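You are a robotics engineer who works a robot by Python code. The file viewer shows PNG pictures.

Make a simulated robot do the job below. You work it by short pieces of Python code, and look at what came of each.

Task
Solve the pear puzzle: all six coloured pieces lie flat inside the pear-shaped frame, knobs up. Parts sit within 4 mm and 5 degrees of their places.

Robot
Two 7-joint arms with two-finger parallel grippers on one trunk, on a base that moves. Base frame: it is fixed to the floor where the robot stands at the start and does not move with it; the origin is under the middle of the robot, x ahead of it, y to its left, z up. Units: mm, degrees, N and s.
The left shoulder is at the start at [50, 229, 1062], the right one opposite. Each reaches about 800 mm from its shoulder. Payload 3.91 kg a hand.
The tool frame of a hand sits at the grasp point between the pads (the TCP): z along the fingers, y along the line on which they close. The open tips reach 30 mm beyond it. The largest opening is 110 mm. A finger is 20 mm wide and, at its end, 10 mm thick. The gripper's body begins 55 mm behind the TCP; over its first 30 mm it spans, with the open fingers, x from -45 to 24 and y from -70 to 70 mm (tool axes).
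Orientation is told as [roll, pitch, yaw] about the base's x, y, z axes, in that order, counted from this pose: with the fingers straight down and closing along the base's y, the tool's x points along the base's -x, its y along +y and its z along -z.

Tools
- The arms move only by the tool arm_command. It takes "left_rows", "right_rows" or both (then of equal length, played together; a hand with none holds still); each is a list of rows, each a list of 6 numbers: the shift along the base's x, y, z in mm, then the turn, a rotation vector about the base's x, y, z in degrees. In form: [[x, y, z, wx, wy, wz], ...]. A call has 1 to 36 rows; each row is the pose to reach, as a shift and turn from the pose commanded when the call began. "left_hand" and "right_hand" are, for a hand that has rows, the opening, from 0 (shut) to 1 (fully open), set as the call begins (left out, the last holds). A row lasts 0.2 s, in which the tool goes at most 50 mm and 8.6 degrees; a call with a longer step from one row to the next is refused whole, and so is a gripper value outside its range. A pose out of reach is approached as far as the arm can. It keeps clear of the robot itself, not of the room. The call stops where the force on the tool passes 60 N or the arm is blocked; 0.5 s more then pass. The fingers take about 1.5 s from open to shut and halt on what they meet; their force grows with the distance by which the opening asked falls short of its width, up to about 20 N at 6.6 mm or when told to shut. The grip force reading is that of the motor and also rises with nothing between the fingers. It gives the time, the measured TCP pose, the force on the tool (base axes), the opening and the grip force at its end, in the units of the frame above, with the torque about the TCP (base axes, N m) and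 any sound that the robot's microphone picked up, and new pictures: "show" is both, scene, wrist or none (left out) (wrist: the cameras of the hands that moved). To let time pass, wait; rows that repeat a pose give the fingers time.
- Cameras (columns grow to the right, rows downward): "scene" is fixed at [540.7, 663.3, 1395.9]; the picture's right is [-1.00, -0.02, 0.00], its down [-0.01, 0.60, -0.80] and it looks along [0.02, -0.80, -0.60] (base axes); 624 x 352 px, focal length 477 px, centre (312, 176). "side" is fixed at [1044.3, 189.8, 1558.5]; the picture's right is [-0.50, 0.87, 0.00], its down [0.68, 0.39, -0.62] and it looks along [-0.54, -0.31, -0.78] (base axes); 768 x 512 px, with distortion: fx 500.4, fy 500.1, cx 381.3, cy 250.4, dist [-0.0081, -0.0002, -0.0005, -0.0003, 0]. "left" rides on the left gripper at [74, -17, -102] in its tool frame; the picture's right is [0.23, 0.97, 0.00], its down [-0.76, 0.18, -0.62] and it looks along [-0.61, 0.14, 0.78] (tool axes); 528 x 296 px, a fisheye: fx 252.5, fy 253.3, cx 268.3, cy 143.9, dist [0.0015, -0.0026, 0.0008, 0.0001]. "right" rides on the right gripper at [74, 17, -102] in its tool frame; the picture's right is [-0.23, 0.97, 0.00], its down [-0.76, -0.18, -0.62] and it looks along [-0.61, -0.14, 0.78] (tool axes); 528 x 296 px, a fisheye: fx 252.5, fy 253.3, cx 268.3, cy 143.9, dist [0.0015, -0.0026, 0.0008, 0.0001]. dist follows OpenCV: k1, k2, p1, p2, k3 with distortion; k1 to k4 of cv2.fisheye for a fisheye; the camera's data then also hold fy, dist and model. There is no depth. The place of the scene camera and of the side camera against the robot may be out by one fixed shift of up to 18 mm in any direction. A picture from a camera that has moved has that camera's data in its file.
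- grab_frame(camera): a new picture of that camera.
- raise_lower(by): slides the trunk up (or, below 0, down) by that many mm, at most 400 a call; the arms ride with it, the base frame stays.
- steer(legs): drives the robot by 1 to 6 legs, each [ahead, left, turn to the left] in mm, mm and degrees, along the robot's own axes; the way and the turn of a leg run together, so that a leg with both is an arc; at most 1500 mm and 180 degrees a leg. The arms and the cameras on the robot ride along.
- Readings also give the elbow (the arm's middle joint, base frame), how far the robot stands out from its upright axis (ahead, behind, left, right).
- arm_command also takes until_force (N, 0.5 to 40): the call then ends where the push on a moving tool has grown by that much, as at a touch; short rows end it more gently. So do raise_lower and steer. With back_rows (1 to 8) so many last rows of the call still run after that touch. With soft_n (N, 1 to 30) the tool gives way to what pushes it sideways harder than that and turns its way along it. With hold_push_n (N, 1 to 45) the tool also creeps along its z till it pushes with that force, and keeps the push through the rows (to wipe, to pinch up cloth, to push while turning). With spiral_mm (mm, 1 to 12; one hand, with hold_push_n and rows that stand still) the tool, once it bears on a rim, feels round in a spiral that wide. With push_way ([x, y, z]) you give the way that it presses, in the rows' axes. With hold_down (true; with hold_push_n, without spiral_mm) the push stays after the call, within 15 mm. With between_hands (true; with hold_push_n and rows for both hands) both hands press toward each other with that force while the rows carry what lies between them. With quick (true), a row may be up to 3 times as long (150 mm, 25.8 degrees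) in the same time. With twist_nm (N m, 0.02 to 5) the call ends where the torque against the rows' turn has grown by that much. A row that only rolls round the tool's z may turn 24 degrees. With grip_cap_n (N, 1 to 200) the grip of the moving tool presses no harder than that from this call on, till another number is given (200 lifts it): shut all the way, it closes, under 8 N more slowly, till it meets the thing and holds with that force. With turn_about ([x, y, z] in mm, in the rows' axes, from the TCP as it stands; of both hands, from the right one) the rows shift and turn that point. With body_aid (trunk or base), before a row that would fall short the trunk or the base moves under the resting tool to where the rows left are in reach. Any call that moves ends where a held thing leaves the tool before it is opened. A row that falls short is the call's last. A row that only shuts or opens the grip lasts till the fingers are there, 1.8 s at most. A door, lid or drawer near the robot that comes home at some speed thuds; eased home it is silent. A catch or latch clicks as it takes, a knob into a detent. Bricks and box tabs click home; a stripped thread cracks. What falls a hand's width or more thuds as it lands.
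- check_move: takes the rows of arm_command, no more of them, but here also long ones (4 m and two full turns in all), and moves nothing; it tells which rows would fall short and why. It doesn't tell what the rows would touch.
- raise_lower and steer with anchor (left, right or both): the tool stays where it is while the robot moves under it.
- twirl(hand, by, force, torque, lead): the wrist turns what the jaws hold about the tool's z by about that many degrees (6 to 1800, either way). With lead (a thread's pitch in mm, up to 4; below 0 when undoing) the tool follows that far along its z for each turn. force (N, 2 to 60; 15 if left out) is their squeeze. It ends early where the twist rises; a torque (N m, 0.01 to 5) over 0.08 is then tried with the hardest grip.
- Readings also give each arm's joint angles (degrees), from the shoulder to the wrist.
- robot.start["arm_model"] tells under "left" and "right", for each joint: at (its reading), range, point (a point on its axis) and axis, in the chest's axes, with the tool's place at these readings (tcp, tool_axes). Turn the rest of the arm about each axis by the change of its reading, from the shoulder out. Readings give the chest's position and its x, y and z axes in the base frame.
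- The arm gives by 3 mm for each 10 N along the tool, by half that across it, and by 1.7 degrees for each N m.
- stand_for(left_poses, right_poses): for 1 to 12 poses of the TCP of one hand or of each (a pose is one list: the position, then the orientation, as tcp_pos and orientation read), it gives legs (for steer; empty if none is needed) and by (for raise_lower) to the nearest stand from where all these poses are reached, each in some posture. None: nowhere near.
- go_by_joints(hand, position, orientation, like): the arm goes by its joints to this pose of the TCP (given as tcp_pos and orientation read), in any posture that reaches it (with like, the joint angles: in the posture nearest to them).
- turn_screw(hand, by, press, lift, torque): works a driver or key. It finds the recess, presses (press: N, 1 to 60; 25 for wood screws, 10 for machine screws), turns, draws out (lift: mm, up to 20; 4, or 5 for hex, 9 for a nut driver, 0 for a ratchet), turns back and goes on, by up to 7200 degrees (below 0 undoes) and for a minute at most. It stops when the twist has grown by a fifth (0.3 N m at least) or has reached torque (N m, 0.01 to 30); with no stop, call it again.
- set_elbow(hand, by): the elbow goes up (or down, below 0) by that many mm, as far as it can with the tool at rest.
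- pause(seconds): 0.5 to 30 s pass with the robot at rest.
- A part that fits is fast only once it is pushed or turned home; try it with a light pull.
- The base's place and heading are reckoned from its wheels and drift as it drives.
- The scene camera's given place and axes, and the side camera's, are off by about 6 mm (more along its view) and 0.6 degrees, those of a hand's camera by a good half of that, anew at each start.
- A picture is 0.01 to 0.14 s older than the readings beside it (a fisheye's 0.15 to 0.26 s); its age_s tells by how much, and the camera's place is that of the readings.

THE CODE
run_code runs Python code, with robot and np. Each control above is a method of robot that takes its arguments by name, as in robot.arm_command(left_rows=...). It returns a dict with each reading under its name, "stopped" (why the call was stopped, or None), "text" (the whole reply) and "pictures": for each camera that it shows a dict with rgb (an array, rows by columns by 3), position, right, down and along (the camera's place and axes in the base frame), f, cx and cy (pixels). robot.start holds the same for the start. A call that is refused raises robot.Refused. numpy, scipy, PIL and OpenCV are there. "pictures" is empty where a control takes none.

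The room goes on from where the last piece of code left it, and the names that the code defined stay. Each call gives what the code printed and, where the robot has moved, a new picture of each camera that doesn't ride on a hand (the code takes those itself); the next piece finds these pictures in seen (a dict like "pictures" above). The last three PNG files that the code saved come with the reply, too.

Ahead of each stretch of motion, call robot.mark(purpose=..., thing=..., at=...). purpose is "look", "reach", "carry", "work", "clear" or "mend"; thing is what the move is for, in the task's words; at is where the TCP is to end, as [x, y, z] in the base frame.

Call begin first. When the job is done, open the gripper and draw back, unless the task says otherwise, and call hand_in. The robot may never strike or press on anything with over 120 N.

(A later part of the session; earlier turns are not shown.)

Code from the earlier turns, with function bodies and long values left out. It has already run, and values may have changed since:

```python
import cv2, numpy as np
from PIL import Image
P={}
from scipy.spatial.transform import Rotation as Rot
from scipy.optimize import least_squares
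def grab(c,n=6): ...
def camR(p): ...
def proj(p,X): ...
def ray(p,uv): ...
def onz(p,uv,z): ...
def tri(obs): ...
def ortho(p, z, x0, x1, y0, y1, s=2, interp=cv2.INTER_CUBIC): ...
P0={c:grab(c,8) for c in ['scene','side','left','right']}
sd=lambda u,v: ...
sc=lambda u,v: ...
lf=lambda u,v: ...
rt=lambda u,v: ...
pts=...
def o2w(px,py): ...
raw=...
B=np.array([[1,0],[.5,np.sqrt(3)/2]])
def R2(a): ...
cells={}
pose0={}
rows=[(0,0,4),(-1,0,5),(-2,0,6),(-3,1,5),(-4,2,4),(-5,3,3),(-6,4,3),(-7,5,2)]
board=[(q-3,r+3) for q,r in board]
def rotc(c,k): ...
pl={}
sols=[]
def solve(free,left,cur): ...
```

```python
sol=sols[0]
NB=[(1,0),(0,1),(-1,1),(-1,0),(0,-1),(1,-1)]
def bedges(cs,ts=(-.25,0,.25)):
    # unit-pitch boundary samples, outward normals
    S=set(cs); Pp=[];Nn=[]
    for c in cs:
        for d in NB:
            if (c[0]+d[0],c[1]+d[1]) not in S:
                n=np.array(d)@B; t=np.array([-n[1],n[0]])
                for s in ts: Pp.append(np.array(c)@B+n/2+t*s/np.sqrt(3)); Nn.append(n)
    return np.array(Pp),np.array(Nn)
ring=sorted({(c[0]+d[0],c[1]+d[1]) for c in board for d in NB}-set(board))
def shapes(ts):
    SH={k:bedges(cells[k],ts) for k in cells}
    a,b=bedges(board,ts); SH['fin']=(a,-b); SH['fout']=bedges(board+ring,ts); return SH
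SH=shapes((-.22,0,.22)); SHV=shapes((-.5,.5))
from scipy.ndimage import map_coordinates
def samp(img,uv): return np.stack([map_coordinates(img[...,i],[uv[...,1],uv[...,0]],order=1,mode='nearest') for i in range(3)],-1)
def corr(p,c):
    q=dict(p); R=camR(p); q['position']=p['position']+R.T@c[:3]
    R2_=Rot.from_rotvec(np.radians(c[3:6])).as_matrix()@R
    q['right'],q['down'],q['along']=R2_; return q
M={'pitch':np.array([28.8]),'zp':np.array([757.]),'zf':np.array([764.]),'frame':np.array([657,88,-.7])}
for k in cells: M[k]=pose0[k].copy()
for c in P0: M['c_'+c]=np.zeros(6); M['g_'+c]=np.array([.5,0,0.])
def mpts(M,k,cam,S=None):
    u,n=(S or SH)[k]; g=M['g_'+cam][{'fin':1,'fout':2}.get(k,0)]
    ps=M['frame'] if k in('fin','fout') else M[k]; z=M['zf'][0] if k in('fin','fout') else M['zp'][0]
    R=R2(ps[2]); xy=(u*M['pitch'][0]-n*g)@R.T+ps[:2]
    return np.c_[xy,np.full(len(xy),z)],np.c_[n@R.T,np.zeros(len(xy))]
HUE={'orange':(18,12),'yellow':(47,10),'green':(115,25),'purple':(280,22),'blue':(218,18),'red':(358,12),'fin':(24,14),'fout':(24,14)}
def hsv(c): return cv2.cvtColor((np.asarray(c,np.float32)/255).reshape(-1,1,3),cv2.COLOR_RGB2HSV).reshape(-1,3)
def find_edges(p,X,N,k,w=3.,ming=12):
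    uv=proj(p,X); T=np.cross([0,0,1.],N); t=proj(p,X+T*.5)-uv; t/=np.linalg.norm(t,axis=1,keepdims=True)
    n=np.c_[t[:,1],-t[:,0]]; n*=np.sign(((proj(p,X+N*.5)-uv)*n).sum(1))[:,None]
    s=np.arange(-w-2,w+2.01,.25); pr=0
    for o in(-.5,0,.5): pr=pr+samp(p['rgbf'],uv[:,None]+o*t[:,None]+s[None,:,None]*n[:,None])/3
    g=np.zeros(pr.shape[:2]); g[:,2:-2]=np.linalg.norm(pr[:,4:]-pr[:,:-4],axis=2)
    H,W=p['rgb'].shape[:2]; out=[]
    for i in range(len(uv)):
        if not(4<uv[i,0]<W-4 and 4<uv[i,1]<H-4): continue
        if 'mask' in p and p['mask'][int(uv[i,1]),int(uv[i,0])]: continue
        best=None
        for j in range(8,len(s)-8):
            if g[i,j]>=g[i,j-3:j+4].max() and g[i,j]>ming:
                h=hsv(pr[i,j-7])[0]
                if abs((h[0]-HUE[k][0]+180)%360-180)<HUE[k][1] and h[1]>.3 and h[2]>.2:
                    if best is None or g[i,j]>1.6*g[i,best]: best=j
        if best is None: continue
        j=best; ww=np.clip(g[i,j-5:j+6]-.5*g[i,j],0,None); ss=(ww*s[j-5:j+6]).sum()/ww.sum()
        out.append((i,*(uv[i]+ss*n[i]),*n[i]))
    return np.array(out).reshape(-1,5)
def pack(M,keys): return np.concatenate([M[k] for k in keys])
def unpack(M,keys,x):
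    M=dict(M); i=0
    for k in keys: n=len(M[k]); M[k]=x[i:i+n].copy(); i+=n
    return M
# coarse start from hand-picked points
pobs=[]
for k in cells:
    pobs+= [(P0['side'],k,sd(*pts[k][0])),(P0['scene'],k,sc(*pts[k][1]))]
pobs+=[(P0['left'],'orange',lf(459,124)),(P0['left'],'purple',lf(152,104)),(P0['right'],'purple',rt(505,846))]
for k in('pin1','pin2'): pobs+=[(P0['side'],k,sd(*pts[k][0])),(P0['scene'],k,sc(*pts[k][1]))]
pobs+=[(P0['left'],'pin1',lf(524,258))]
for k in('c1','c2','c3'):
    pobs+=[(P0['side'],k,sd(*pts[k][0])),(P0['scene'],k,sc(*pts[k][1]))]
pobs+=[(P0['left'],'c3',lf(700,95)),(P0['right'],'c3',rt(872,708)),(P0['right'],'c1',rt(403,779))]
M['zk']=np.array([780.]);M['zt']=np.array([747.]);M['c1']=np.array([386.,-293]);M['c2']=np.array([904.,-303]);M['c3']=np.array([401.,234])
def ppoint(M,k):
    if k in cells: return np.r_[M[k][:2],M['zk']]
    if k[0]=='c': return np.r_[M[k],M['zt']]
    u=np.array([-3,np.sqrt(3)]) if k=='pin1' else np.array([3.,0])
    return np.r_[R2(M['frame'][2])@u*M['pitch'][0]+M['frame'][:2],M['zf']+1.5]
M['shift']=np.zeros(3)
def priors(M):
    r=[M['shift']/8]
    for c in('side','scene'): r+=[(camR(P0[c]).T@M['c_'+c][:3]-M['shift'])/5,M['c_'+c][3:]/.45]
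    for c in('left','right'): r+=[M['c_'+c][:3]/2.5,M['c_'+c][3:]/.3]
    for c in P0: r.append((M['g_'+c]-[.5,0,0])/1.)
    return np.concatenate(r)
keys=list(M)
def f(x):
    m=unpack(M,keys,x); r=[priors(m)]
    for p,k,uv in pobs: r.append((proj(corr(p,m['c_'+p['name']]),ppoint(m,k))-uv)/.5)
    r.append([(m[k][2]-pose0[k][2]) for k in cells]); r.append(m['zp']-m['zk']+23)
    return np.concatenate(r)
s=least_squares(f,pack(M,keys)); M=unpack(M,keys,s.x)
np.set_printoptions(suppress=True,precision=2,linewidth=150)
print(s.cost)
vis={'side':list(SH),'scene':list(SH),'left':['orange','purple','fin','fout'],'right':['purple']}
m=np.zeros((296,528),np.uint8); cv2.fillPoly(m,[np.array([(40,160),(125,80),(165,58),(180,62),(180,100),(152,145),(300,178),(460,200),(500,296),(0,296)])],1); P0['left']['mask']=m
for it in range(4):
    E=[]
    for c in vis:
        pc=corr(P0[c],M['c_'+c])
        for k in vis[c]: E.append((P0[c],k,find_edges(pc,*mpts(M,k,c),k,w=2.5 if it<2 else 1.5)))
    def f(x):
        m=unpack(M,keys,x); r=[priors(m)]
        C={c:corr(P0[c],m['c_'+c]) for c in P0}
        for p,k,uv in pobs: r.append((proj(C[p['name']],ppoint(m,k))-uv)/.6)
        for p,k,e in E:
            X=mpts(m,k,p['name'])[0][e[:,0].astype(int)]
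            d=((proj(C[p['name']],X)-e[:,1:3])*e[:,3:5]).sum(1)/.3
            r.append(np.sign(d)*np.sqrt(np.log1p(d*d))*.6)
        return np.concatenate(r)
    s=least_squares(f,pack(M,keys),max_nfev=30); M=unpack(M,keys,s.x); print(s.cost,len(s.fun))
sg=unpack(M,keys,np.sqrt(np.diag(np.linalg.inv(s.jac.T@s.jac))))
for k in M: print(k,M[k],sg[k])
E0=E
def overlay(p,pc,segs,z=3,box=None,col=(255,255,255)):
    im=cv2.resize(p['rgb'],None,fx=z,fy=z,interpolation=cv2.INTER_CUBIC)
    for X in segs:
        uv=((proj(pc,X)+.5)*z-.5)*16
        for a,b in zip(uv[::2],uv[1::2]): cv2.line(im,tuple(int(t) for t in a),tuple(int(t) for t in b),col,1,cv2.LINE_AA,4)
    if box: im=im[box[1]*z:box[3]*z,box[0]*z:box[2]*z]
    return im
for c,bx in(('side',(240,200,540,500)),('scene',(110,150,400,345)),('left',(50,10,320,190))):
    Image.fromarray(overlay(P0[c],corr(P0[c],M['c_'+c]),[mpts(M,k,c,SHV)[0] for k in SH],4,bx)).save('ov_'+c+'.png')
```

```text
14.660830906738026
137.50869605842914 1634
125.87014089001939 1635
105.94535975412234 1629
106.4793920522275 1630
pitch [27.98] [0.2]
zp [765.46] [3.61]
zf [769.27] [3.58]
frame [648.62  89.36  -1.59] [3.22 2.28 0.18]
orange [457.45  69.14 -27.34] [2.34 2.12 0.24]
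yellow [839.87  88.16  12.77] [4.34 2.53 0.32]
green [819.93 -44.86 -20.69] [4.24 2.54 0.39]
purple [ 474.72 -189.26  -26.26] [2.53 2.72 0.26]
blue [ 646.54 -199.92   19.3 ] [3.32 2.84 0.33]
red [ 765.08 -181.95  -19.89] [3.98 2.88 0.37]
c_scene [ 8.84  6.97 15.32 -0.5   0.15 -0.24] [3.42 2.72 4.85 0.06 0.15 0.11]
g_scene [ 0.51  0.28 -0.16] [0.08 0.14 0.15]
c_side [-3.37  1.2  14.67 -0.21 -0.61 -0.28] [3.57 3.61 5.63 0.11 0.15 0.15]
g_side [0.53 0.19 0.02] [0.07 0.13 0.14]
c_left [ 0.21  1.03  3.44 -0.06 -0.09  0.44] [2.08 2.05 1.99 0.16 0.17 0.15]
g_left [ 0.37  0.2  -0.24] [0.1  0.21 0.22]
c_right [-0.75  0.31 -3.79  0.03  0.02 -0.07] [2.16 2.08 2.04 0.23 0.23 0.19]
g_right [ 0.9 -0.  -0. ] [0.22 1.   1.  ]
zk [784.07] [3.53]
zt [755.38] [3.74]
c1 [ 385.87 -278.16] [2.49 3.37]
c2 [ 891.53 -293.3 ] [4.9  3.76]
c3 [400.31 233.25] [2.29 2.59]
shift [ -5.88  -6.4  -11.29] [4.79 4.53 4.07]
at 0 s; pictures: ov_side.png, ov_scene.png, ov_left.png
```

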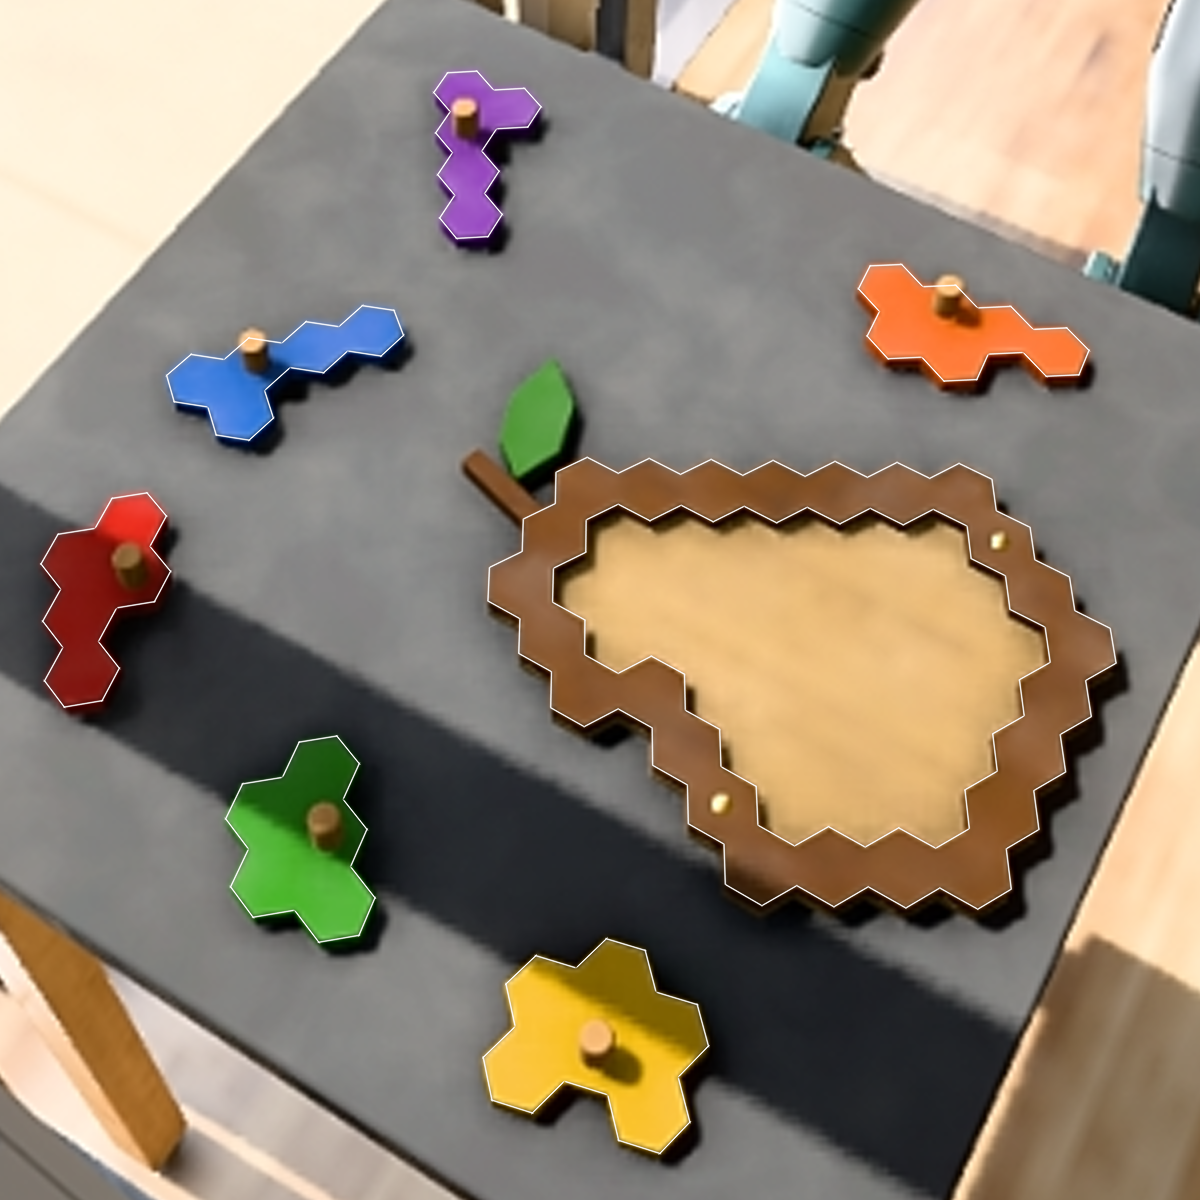

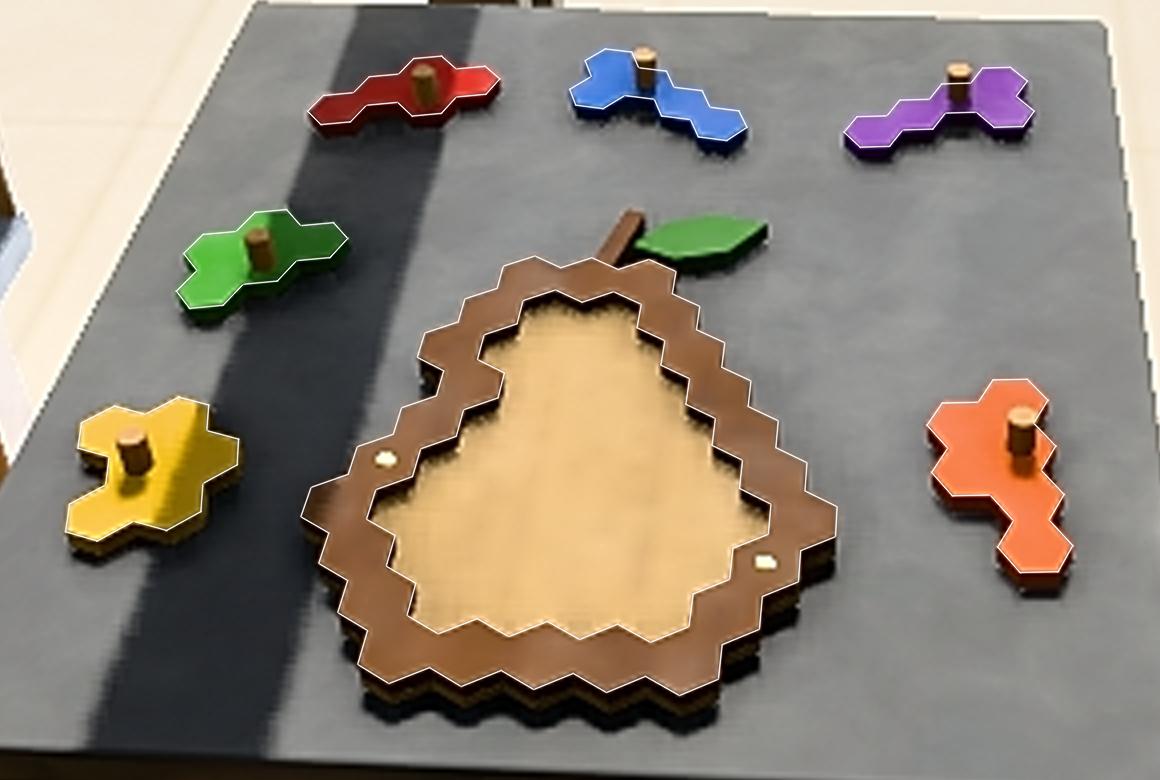

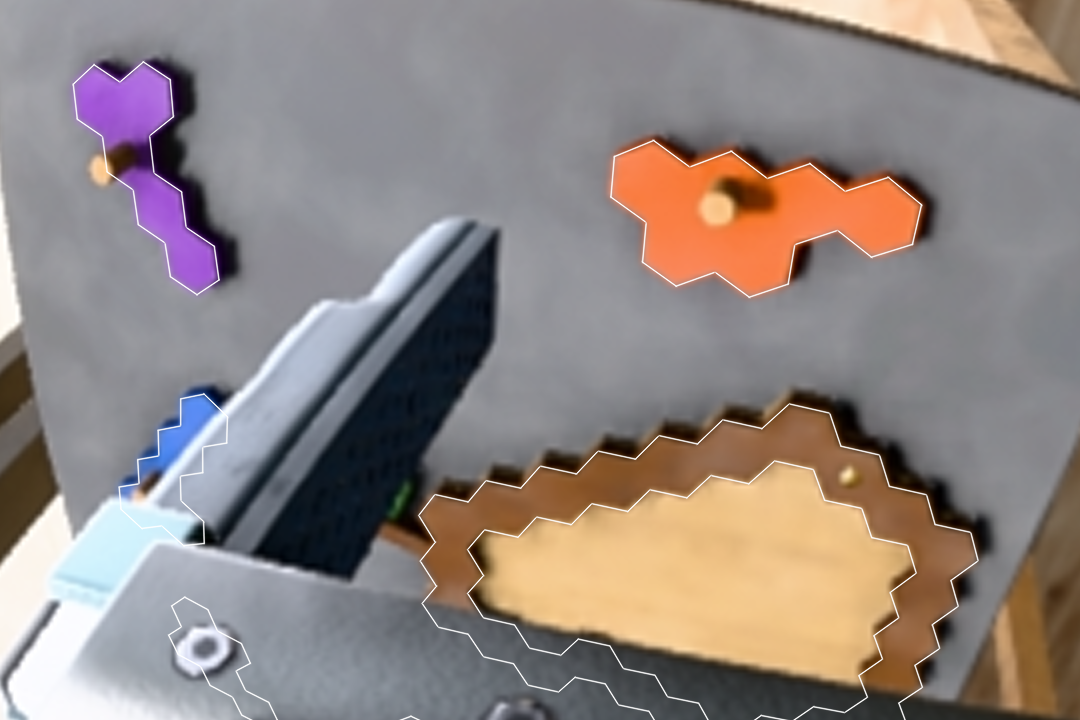

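```python
def target(M,k):
    t,b=sol[k]; xy=R2(M['frame'][2])@(np.array(b)@B)*M['pitch'][0]+M['frame'][:2]
    return np.r_[xy,M['frame'][2]+60*t]
wrap=lambda a:(a+180)%360-180
for k in cells: print(k,M[k],target(M,k),wrap(target(M,k)[2]-M[k][2]))
COL={'orange':(255,120,40),'yellow':(240,200,40),'green':(60,180,50),'purple':(150,60,200),'blue':(60,120,230),'red':(220,30,30)}
im=np.full((800,800,3),90,np.uint8)
for k,(t,b) in sol.items():
    for c in cells[k]:
        q=(np.array(rotc(c,t))+b)@B*84
        cv2.fillPoly(im,[np.array([[400+q[0]+47*np.cos(a),370-q[1]+47*np.sin(a)] for a in np.radians(np.arange(30,390,60))],np.int32)],COL[k])
    q=np.array(b)@B*84; cv2.circle(im,(int(400+q[0]),int(370-q[1])),18,(0,0,0),-1)
Image.fromarray(im).save('sol.png')
def pp(k,y0):
    T=target(M,k); return [[*M[k][:2],800,0,0,y0],[*T[:2],804,0,0,wrap(y0+wrap(T[2]-M[k][2]))]]
L=pp('orange',110)+pp('yellow',16); Rr=pp('purple',0)+pp('blue',-30)+pp('red',-30)+pp('green',-50)
tl=lambda a:np.array(a,float).tolist()
r=robot.stand_for(left_poses=tl(L),right_poses=tl(Rr)); print(r)
print(robot.stand_for(left_poses=tl(L[:2])))
Image.fromarray(P0['side']['rgb'][0:320,330:700]).resize((1110,960),Image.LANCZOS).save('a.png')
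Image.fromarray(P0['scene']['rgb'][0:352,340:624]).resize((852,1056),Image.LANCZOS).save('b.png')
```

```text
orange [457.45  69.14 -27.34] [636.66 162.42 238.41] -94.25436262227112
yellow [839.87  88.16  12.77] [691.25 112.42 178.41] 165.6373648324976
green [819.93 -44.86 -20.69] [660.59  16.31  -1.59] 19.096208978369987
purple [ 474.72 -189.26  -26.26] [607.34 114.75 298.41] -35.33645125570081
blue [ 646.54 -199.92   19.3 ] [619.31  41.7   -1.59] -20.889825560197096
red [ 765.08 -181.95  -19.89] [648.62  89.36 298.41] -41.69913116956508
{'stopped': None, 'text': 'legs: None\nby: None', 'legs': None, 'by': None, 'pictures': {}}
{'stopped': None, 'text': 'legs: [[150.0, 0.0, 0.0]]\nby: 0.0', 'legs': [[150.0, 0.0, 0.0]], 'by': 0.0, 'pictures': {}}
at 0 s; pictures: scene, side, sol.png, a.png, b.png
```

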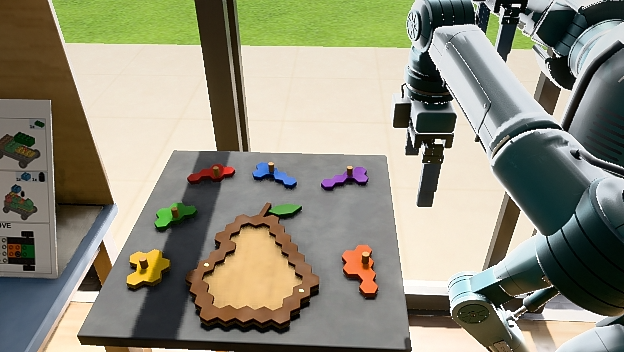

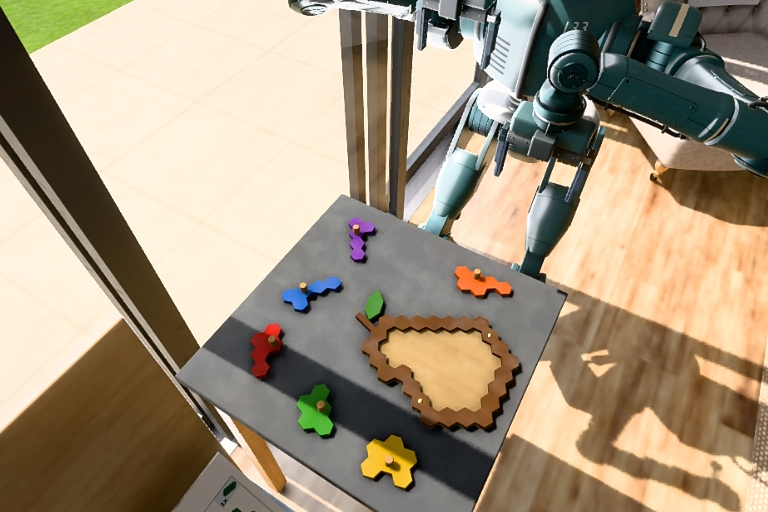

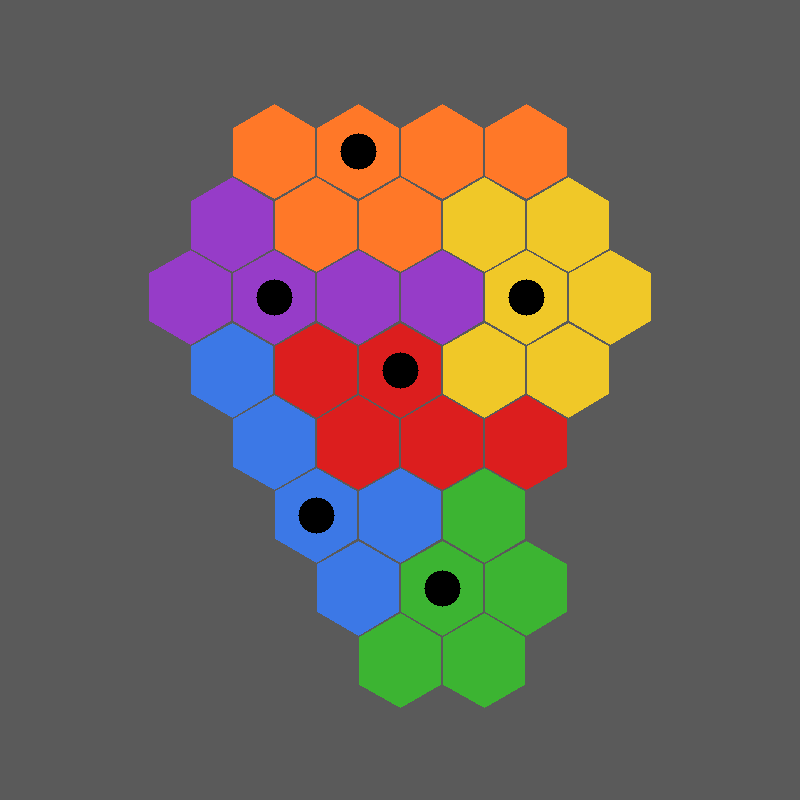

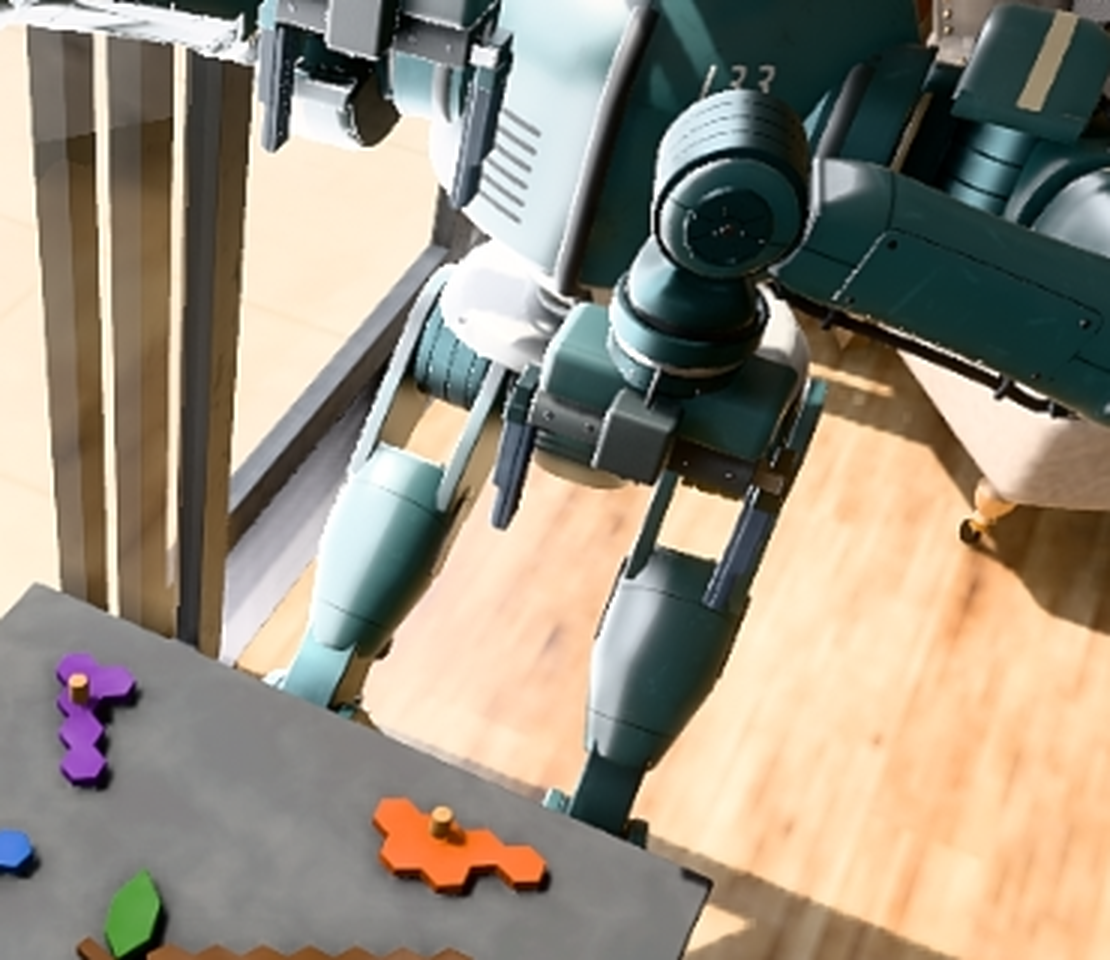

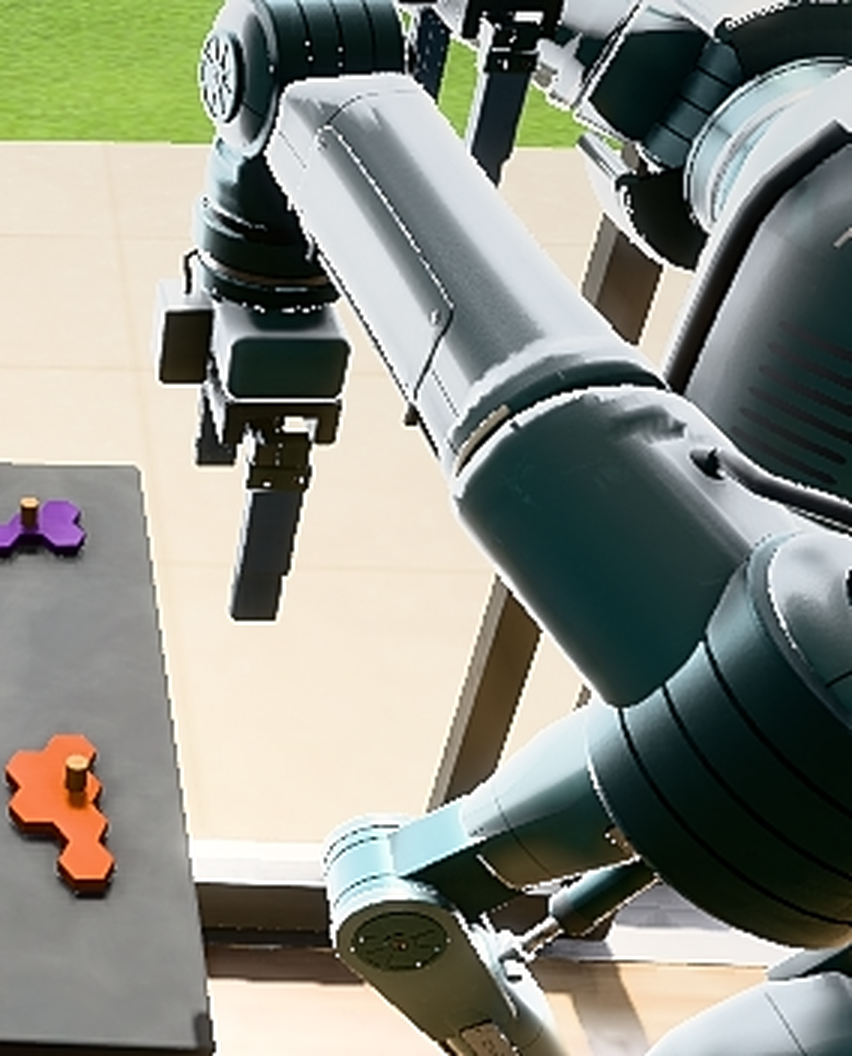

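```python
C={c:corr(P0[c],M['c_'+c]) for c in P0}
def vline(obs):
    A=[];b=[]
    for p,uv in obs:
        d=ray(p,uv); n=np.array([-d[1],d[0]]); n/=np.linalg.norm(n); A.append(n); b.append(n@p['position'][:2])
    return np.linalg.lstsq(np.array(A),np.array(b),rcond=None)[0]
print('mullion',vline([(C['scene'],(222,100)),(C['side'],(125,250))]),vline([(C['scene'],(505,245)),(C['side'],(400,150))]))
print('sill',onz(C['scene'],(430,312),0),onz(C['side'],(420,212),0),onz(C['side'],(245,455),0))
print('knee r',tri([(C['scene'],(462,277)),(C['side'],(432,232))]))
print('legs',onz(C['right'],rt(495,645),0),onz(C['right'],rt(680,612),0))
print('hip',[C['side']['position']+ray(C['side'],u)*(y-C['side']['position'][1])/ray(C['side'],u)[1] for u,y in(((480,125),-110),((462,160),-110),((445,210),-110),((520,97),0))])
for k,h,ys in(('orange','left',(0,50,94,140,180)),('yellow','left',(-80,-40,0,16,60)),('purple','right',(0,-40,-90)),('blue','right',(0,-40,-90)),('red','right',(0,-40,-90)),('green','right',(-20,-50,-90)),('green','left',(0,40))):
    for y in ys:
        r=robot.stand_for(**{h+'_poses':tl(pp(k,y))}); print(k,h,y,r['legs'],r['by'])
AM=robot.start['arm_model']
def fk(h,q):
    a=AM[h]; R=np.eye(3); t=np.zeros(3); pts_=[]
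    for i in range(7):
        p=np.array(a['point'][i]); ax=np.array(a['axis'][i]); pts_.append(R@p+t)
        Ri=Rot.from_rotvec(ax/np.linalg.norm(ax)*np.radians(q[i]-a['at'][i])).as_matrix()
        t=t+R@(p-Ri@p); R=R@Ri
    return R@np.array(a['tcp'])+t,R@np.array(a['tool_axes']).T,np.array(pts_)
for e in(2,10,20,30,40,50,144):
    q=list(AM['left']['at']); q[3]=e; _,_,p=fk('left',q); print(e,np.linalg.norm(p[5]-p[1]))
```

```text
mullion [ 792.57 -440.03] [  18.31 -322.49]
sill [ 150.55 -421.23    0.  ] [-308.95 -377.53    0.  ] [ 836.71 -387.71    0.  ]
knee r (array([ 196.31, -126.03,  516.22]), [array([ 1.1, -1.4]), array([0.1, 1.5])])
legs [ 418.46 -242.67    0.  ] [423.88 205.89   0.  ]
hip [array([  -9.82, -110.  ,  745.57]), array([  92.7 , -110.  ,  705.38]), array([ 166.15, -110.  ,  589.65]), array([128.81,   0.  , 947.99])]
orange left 0 [[150.0, 0.0, 0.0]] 0.0
orange left 50 [[150.0, 0.0, 0.0]] 0.0
orange left 94 [[150.0, 0.0, 0.0]] 0.0
orange left 140 [[150.0, 0.0, 0.0]] 0.0
orange left 180 [[150.0, 0.0, 0.0]] 0.0
yellow left -80 [[150.0, 0.0, 0.0], [0.0, 0.0, -60.0]] 0.0
yellow left -40 [[150.0, 0.0, 0.0], [0.0, 0.0, -60.0]] 0.0
yellow left 0 [[150.0, 0.0, 0.0], [0.0, 0.0, -60.0]] 0.0
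yellow left 16 [[150.0, 0.0, 0.0], [0.0, 0.0, -60.0]] 0.0
yellow left 60 [[150.0, 0.0, 0.0], [0.0, 0.0, -60.0]] 0.0
purple right 0 [[150.0, 0.0, 0.0], [0.0, 0.0, 15.0]] 0.0
purple right -40 [[150.0, 0.0, 0.0], [0.0, 0.0, 15.0]] 0.0
purple right -90 [[150.0, 0.0, 0.0], [0.0, 0.0, 15.0]] 0.0
blue right 0 [[75.0, 75.0, 0.0], [0.0, 0.0, 15.0]] 0.0
blue right -40 [[75.0, 75.0, 0.0], [0.0, 0.0, 15.0]] 0.0
blue right -90 [[75.0, 75.0, 0.0], [0.0, 0.0, 15.0]] 0.0
red right 0 [[150.0, 0.0, 0.0], [0.0, 0.0, 30.0]] 0.0
red right -40 [[150.0, 0.0, 0.0], [0.0, 0.0, 30.0]] 0.0
red right -90 [[150.0, 0.0, 0.0], [0.0, 0.0, 30.0]] 0.0
green right -20 [[150.0, 0.0, 0.0], [0.0, 0.0, 60.0]] 0.0
green right -50 [[150.0, 0.0, 0.0], [0.0, 0.0, 60.0]] 0.0
green right -90 [[150.0, 0.0, 0.0], [0.0, 0.0, 60.0]] 0.0
green left 0 [[150.0, 0.0, 0.0], [0.0, 0.0, -60.0]] 0.0
green left 40 [[150.0, 0.0, 0.0], [0.0, 0.0, -60.0]] 0.0
2 610.605884832295
10 611.1673160595748
20 607.6841018466321
30 599.5772986250116
40 586.9086558912288
50 569.7746765440851
144 226.7547577630032
at 0 s; pictures: scene, side
```

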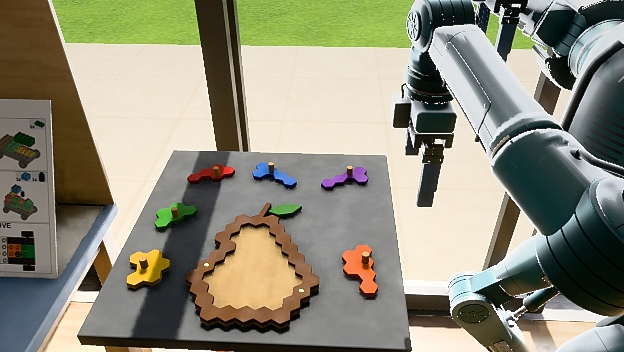

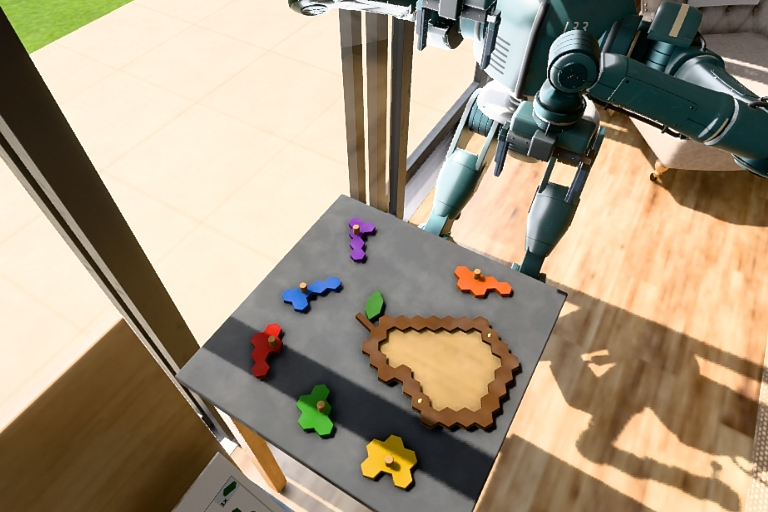

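```python
s0=robot.start
for x in(500,540,580,610,636,660):
    d=np.array([x,162,804])-s0['left_tcp_pos']
    r=robot.check_move(left_rows=tl([[*d,0,0,10]])); print(x,r['text'])
for x in(500,560,620):
    d=np.array([x,-190,804])-s0['right_tcp_pos']
    r=robot.check_move(right_rows=tl([[*d,0,0,-10]])); print(x,r['text'])
Image.fromarray(np.vstack([ortho(C[c],0,-500,1100,-700,0,.7) for c in('side','scene','right')])).save('floor.png')
Image.fromarray(P0['side']['rgb']).resize((1536,1024),Image.LANCZOS).save('a.png')
```

```text
500 every row is in reach
540 every row is in reach
580 every row is in reach
610 every row is in reach
636 every row is in reach
660 left hand would fall short: row 1 (row 1: the arm is stretched; short by 8.0 mm and 0.0 degrees; no clear posture reaches the last pose from here; it does with the base 100.0 mm ahead and 0.0 to the left; it does with the tool turned by [5.0, -30.0, 0.0] degrees about the base axes; with body_aid the robot looks for a place from which the rows are in reach)
500 every row is in reach
560 every row is in reach
620 every row is in reach
at 0 s; pictures: scene, side, floor.png, a.png
```

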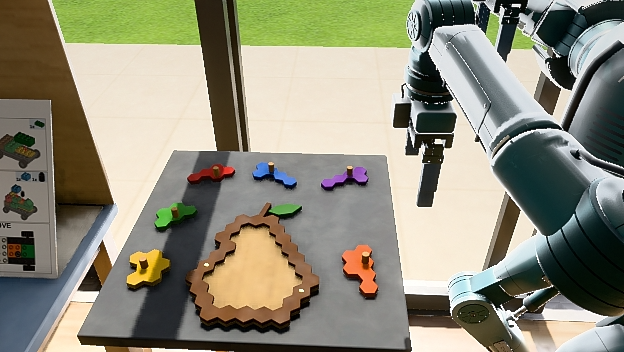

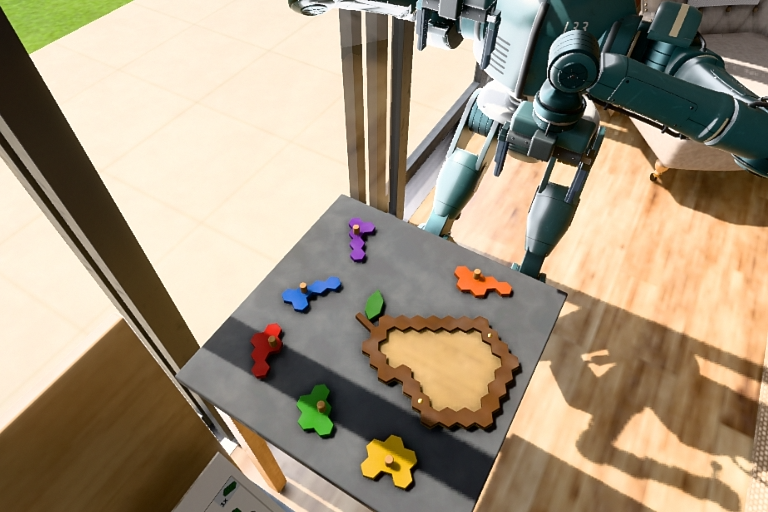

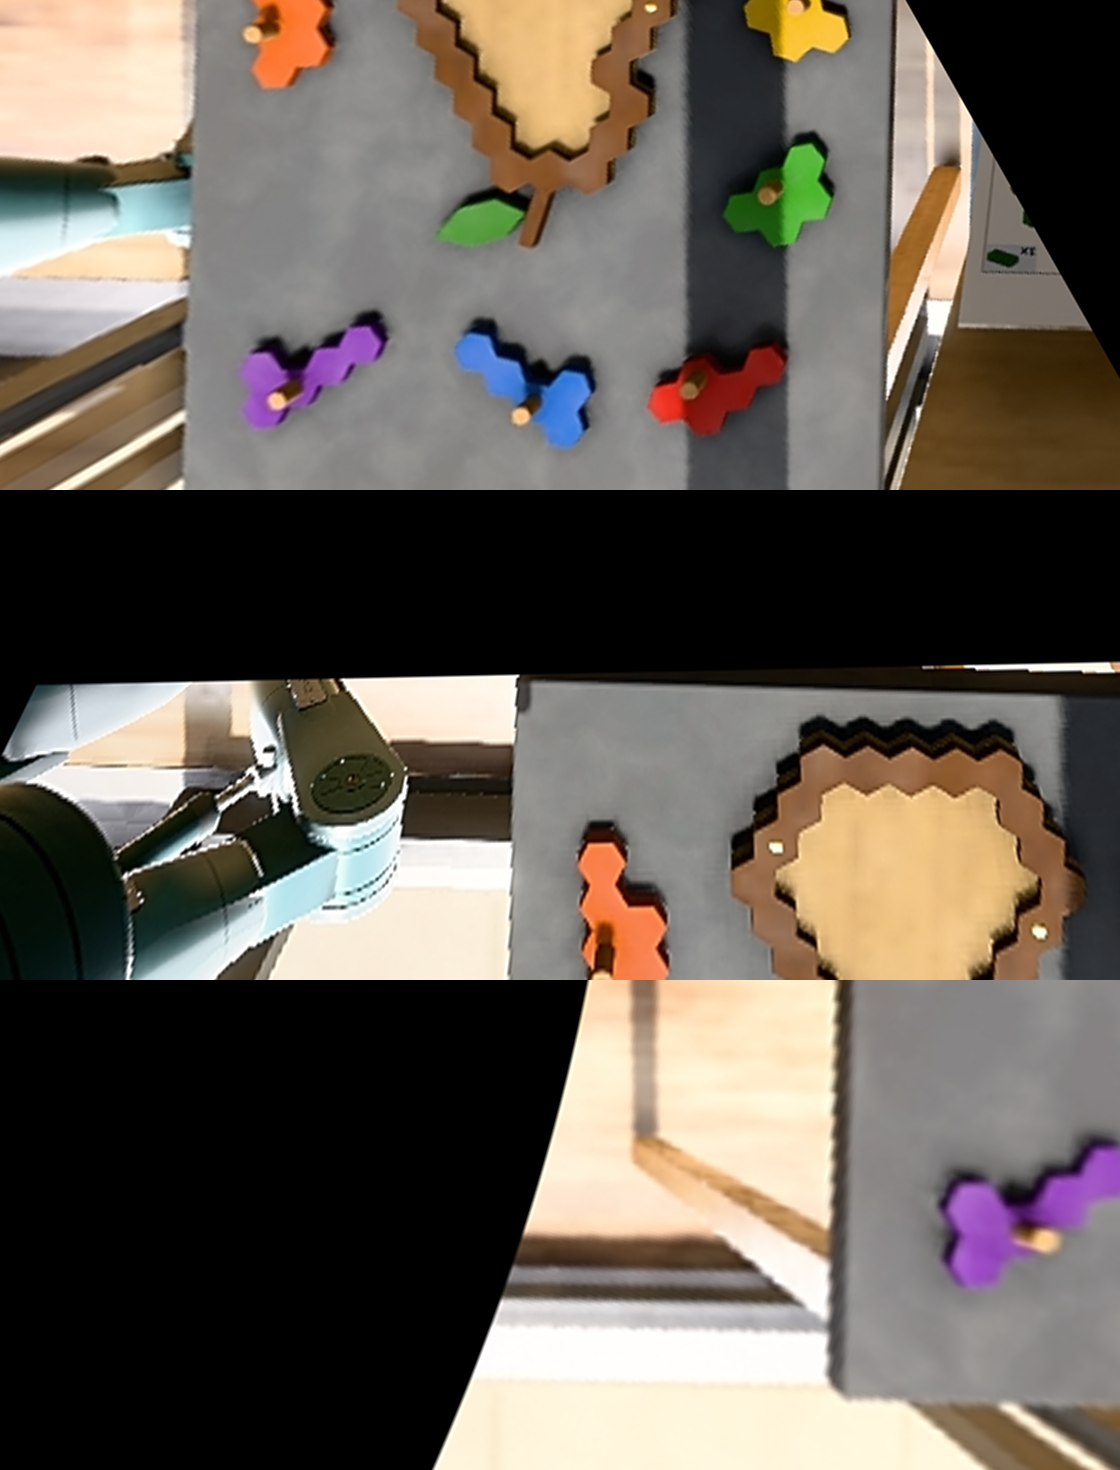

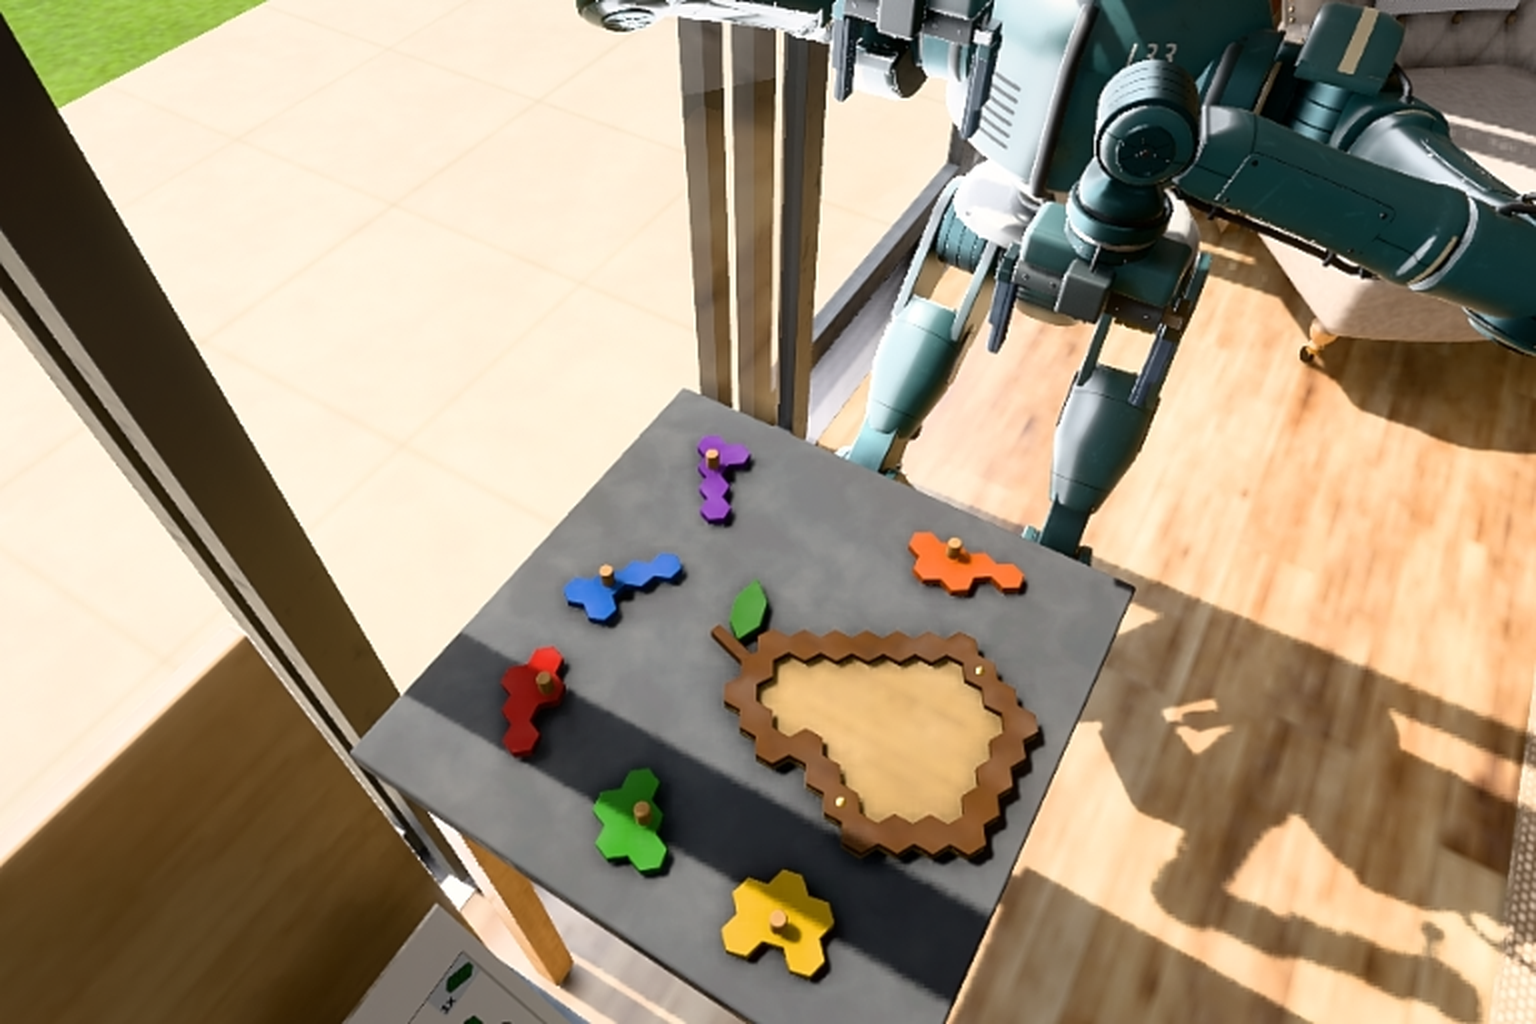

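```python
for x in(560,600,640,680,720,760,800,900):
    r=robot.stand_for(left_poses=tl([[x,200,900,0,0,0]]),right_poses=tl([[x,-200,900,0,0,0]])); print(x,r['legs'],r['by'])
for x in(100,0,-100,-200):
    r=robot.stand_for(left_poses=tl([[x,500,900,0,0,0]]),right_poses=tl([[x,100,900,0,0,0]])); print(x,r['legs'],r['by'])
def ony(p,u,y): d=ray(p,u); return p['position']+d*(y-p['position'][1])/d[1]
for u in((448,292),(473,314),(500,268),(520,248),(535,238),(490,350)): print(u,ony(C['scene'],u,-110),ony(C['scene'],u,-70))
for u,z in(((419,226),500),((449,239),500),((513,266),500),((545,277),500),((436,190),650),((478,172),650),((527,225),650),((579,202),650),((604,130),760),((476,92),760)): print(u,onz(C['side'],u,z))
print([onz(C['right'],rt(*u),0) for u in((486,641),(505,641),(668,612),(688,609))])
Image.fromarray(P0['right']['rgb'][0:160,160:480]).resize((1280,640),Image.LANCZOS).save('a.png')
```

```text
560 [[75.0, 0.0, 0.0]] 0.0
600 [[75.0, 0.0, 0.0]] 0.0
640 [[150.0, 0.0, 0.0]] 0.0
680 [[150.0, 0.0, 0.0]] 0.0
720 [[150.0, 0.0, 0.0]] 0.0
760 [[150.0, 0.0, 0.0]] 0.0
800 [[600.0, 525.0, 0.0], [0.0, 0.0, -30.0]] 0.0
900 None None
100 [[-150.0, 0.0, 0.0]] 0.0
0 [[-225.0, -75.0, 0.0]] 100.0
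-100 [[75.0, 0.0, 0.0]] 100.0
-200 [] 100.0
(448, 292) [ 228.66 -110.    475.74] [244.52 -70.   523.08]
(473, 314) [ 153.32 -110.    394.43] [173.13 -70.   446.02]
(500, 268) [ 124.32 -110.    561.41] [145.64 -70.   604.27]
(520, 248) [  95.18 -110.    625.96] [118.02 -70.   665.44]
(535, 238) [  70.7  -110.    656.74] [ 94.82 -70.   694.61]
(490, 350) [  78.94 -110.    244.1 ] [102.63 -70.   303.55]
(419, 226) [ 176.12 -174.86  500.  ]
(449, 239) [178.05 -82.19 500.  ]
(513, 266) [179.61 102.47 500.  ]
(545, 277) [172.65 186.83 500.  ]
(436, 190) [ 168.91 -140.83  650.  ]
(478, 172) [ 53.18 -73.59 650.  ]
(527, 225) [168.75 100.66 650.  ]
(579, 202) [ 30.25 188.76 650.  ]
(604, 130) [-127.59  174.16  760.  ]
(476, 92) [-119.63 -169.02  760.  ]
[array([ 403.29, -260.78,    0.  ]), array([ 414.74, -217.16,    0.  ]), array([419.87, 176.55,   0.  ]), array([419. , 226.7,   0. ])]
at 0 s; pictures: scene, side, a.png
```

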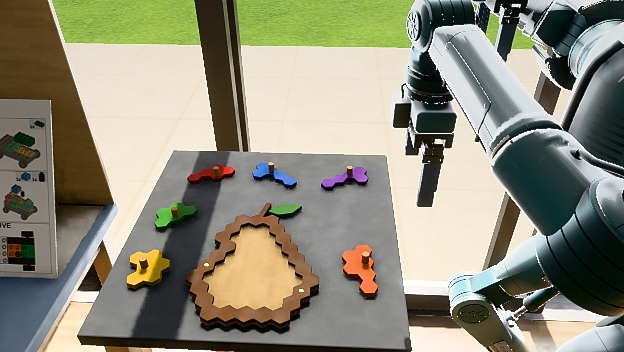

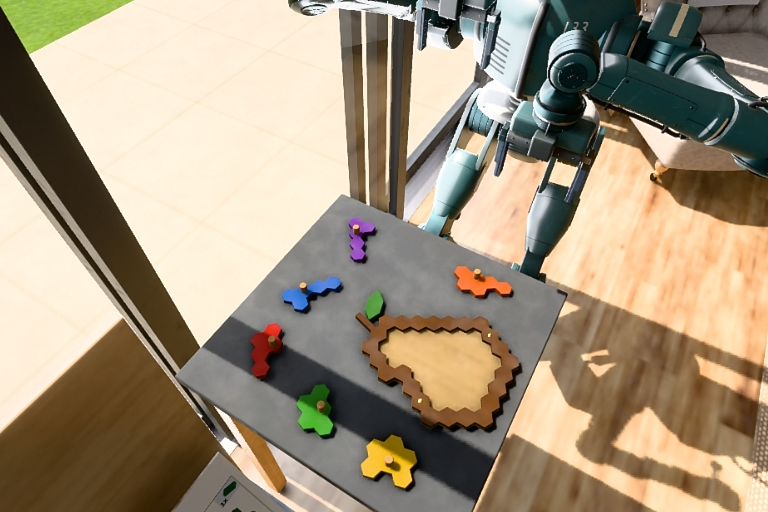

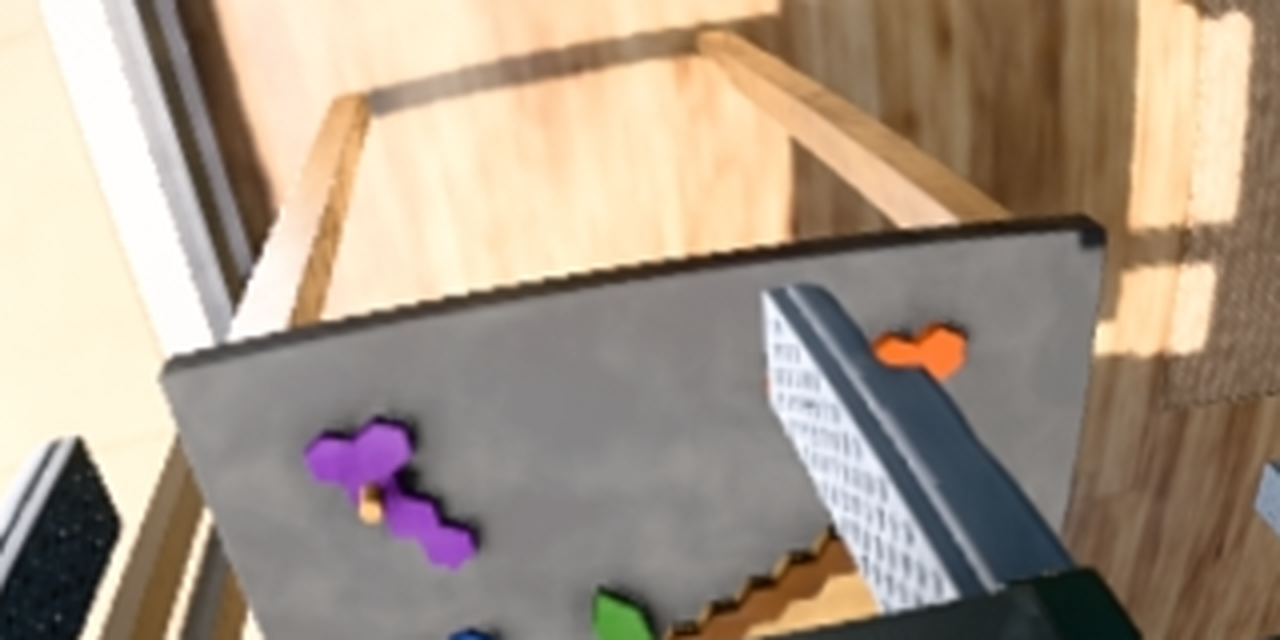

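```python
g=lambda a:(255*(np.clip(a,0,255)/255)**.7).astype(np.uint8)
a=cv2.resize(g(P0['side']['rgbf'][0:240,270:500]),None,fx=4,fy=4,interpolation=cv2.INTER_CUBIC)
b=cv2.resize(g(P0['side']['rgbf'][250:490,100:290]),None,fx=4,fy=4,interpolation=cv2.INTER_CUBIC)
Image.fromarray(np.hstack([a,b])).save('a.png')
a=cv2.resize(g(P0['scene']['rgbf'][0:160,170:280]),None,fx=5,fy=5,interpolation=cv2.INTER_CUBIC)
b=cv2.resize(g(P0['scene']['rgbf'][180:340,400:580]),None,fx=5,fy=5,interpolation=cv2.INTER_CUBIC)
Image.fromarray(np.hstack([a,b])).save('b.png')
for z in(0,20,45): print(z,[onz(C['right'],(160+u/4,v/4),z) for u,v in((140,5),(190,150),(235,268))])
print(onz(C['side'],(655,179),0),onz(C['side'],(690,168),130),onz(C['side'],(760,172),130))
```

```text
0 [array([ 226.31, -447.52,    0.  ]), array([ 419.85, -445.83,    0.  ]), array([ 586.46, -440.32,    0.  ])]
20 [array([ 225.74, -441.63,   20.  ]), array([ 416.09, -439.96,   20.  ]), array([ 579.95, -434.54,   20.  ])]
45 [array([ 225.03, -434.26,   45.  ]), array([ 411.39, -432.63,   45.  ]), array([ 571.82, -427.33,   45.  ])]
[-1015.25   453.3     -0.  ] [-986.67  547.4   130.  ] [-1108.21   809.81   130.  ]
at 0 s; pictures: a.png, b.png
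```

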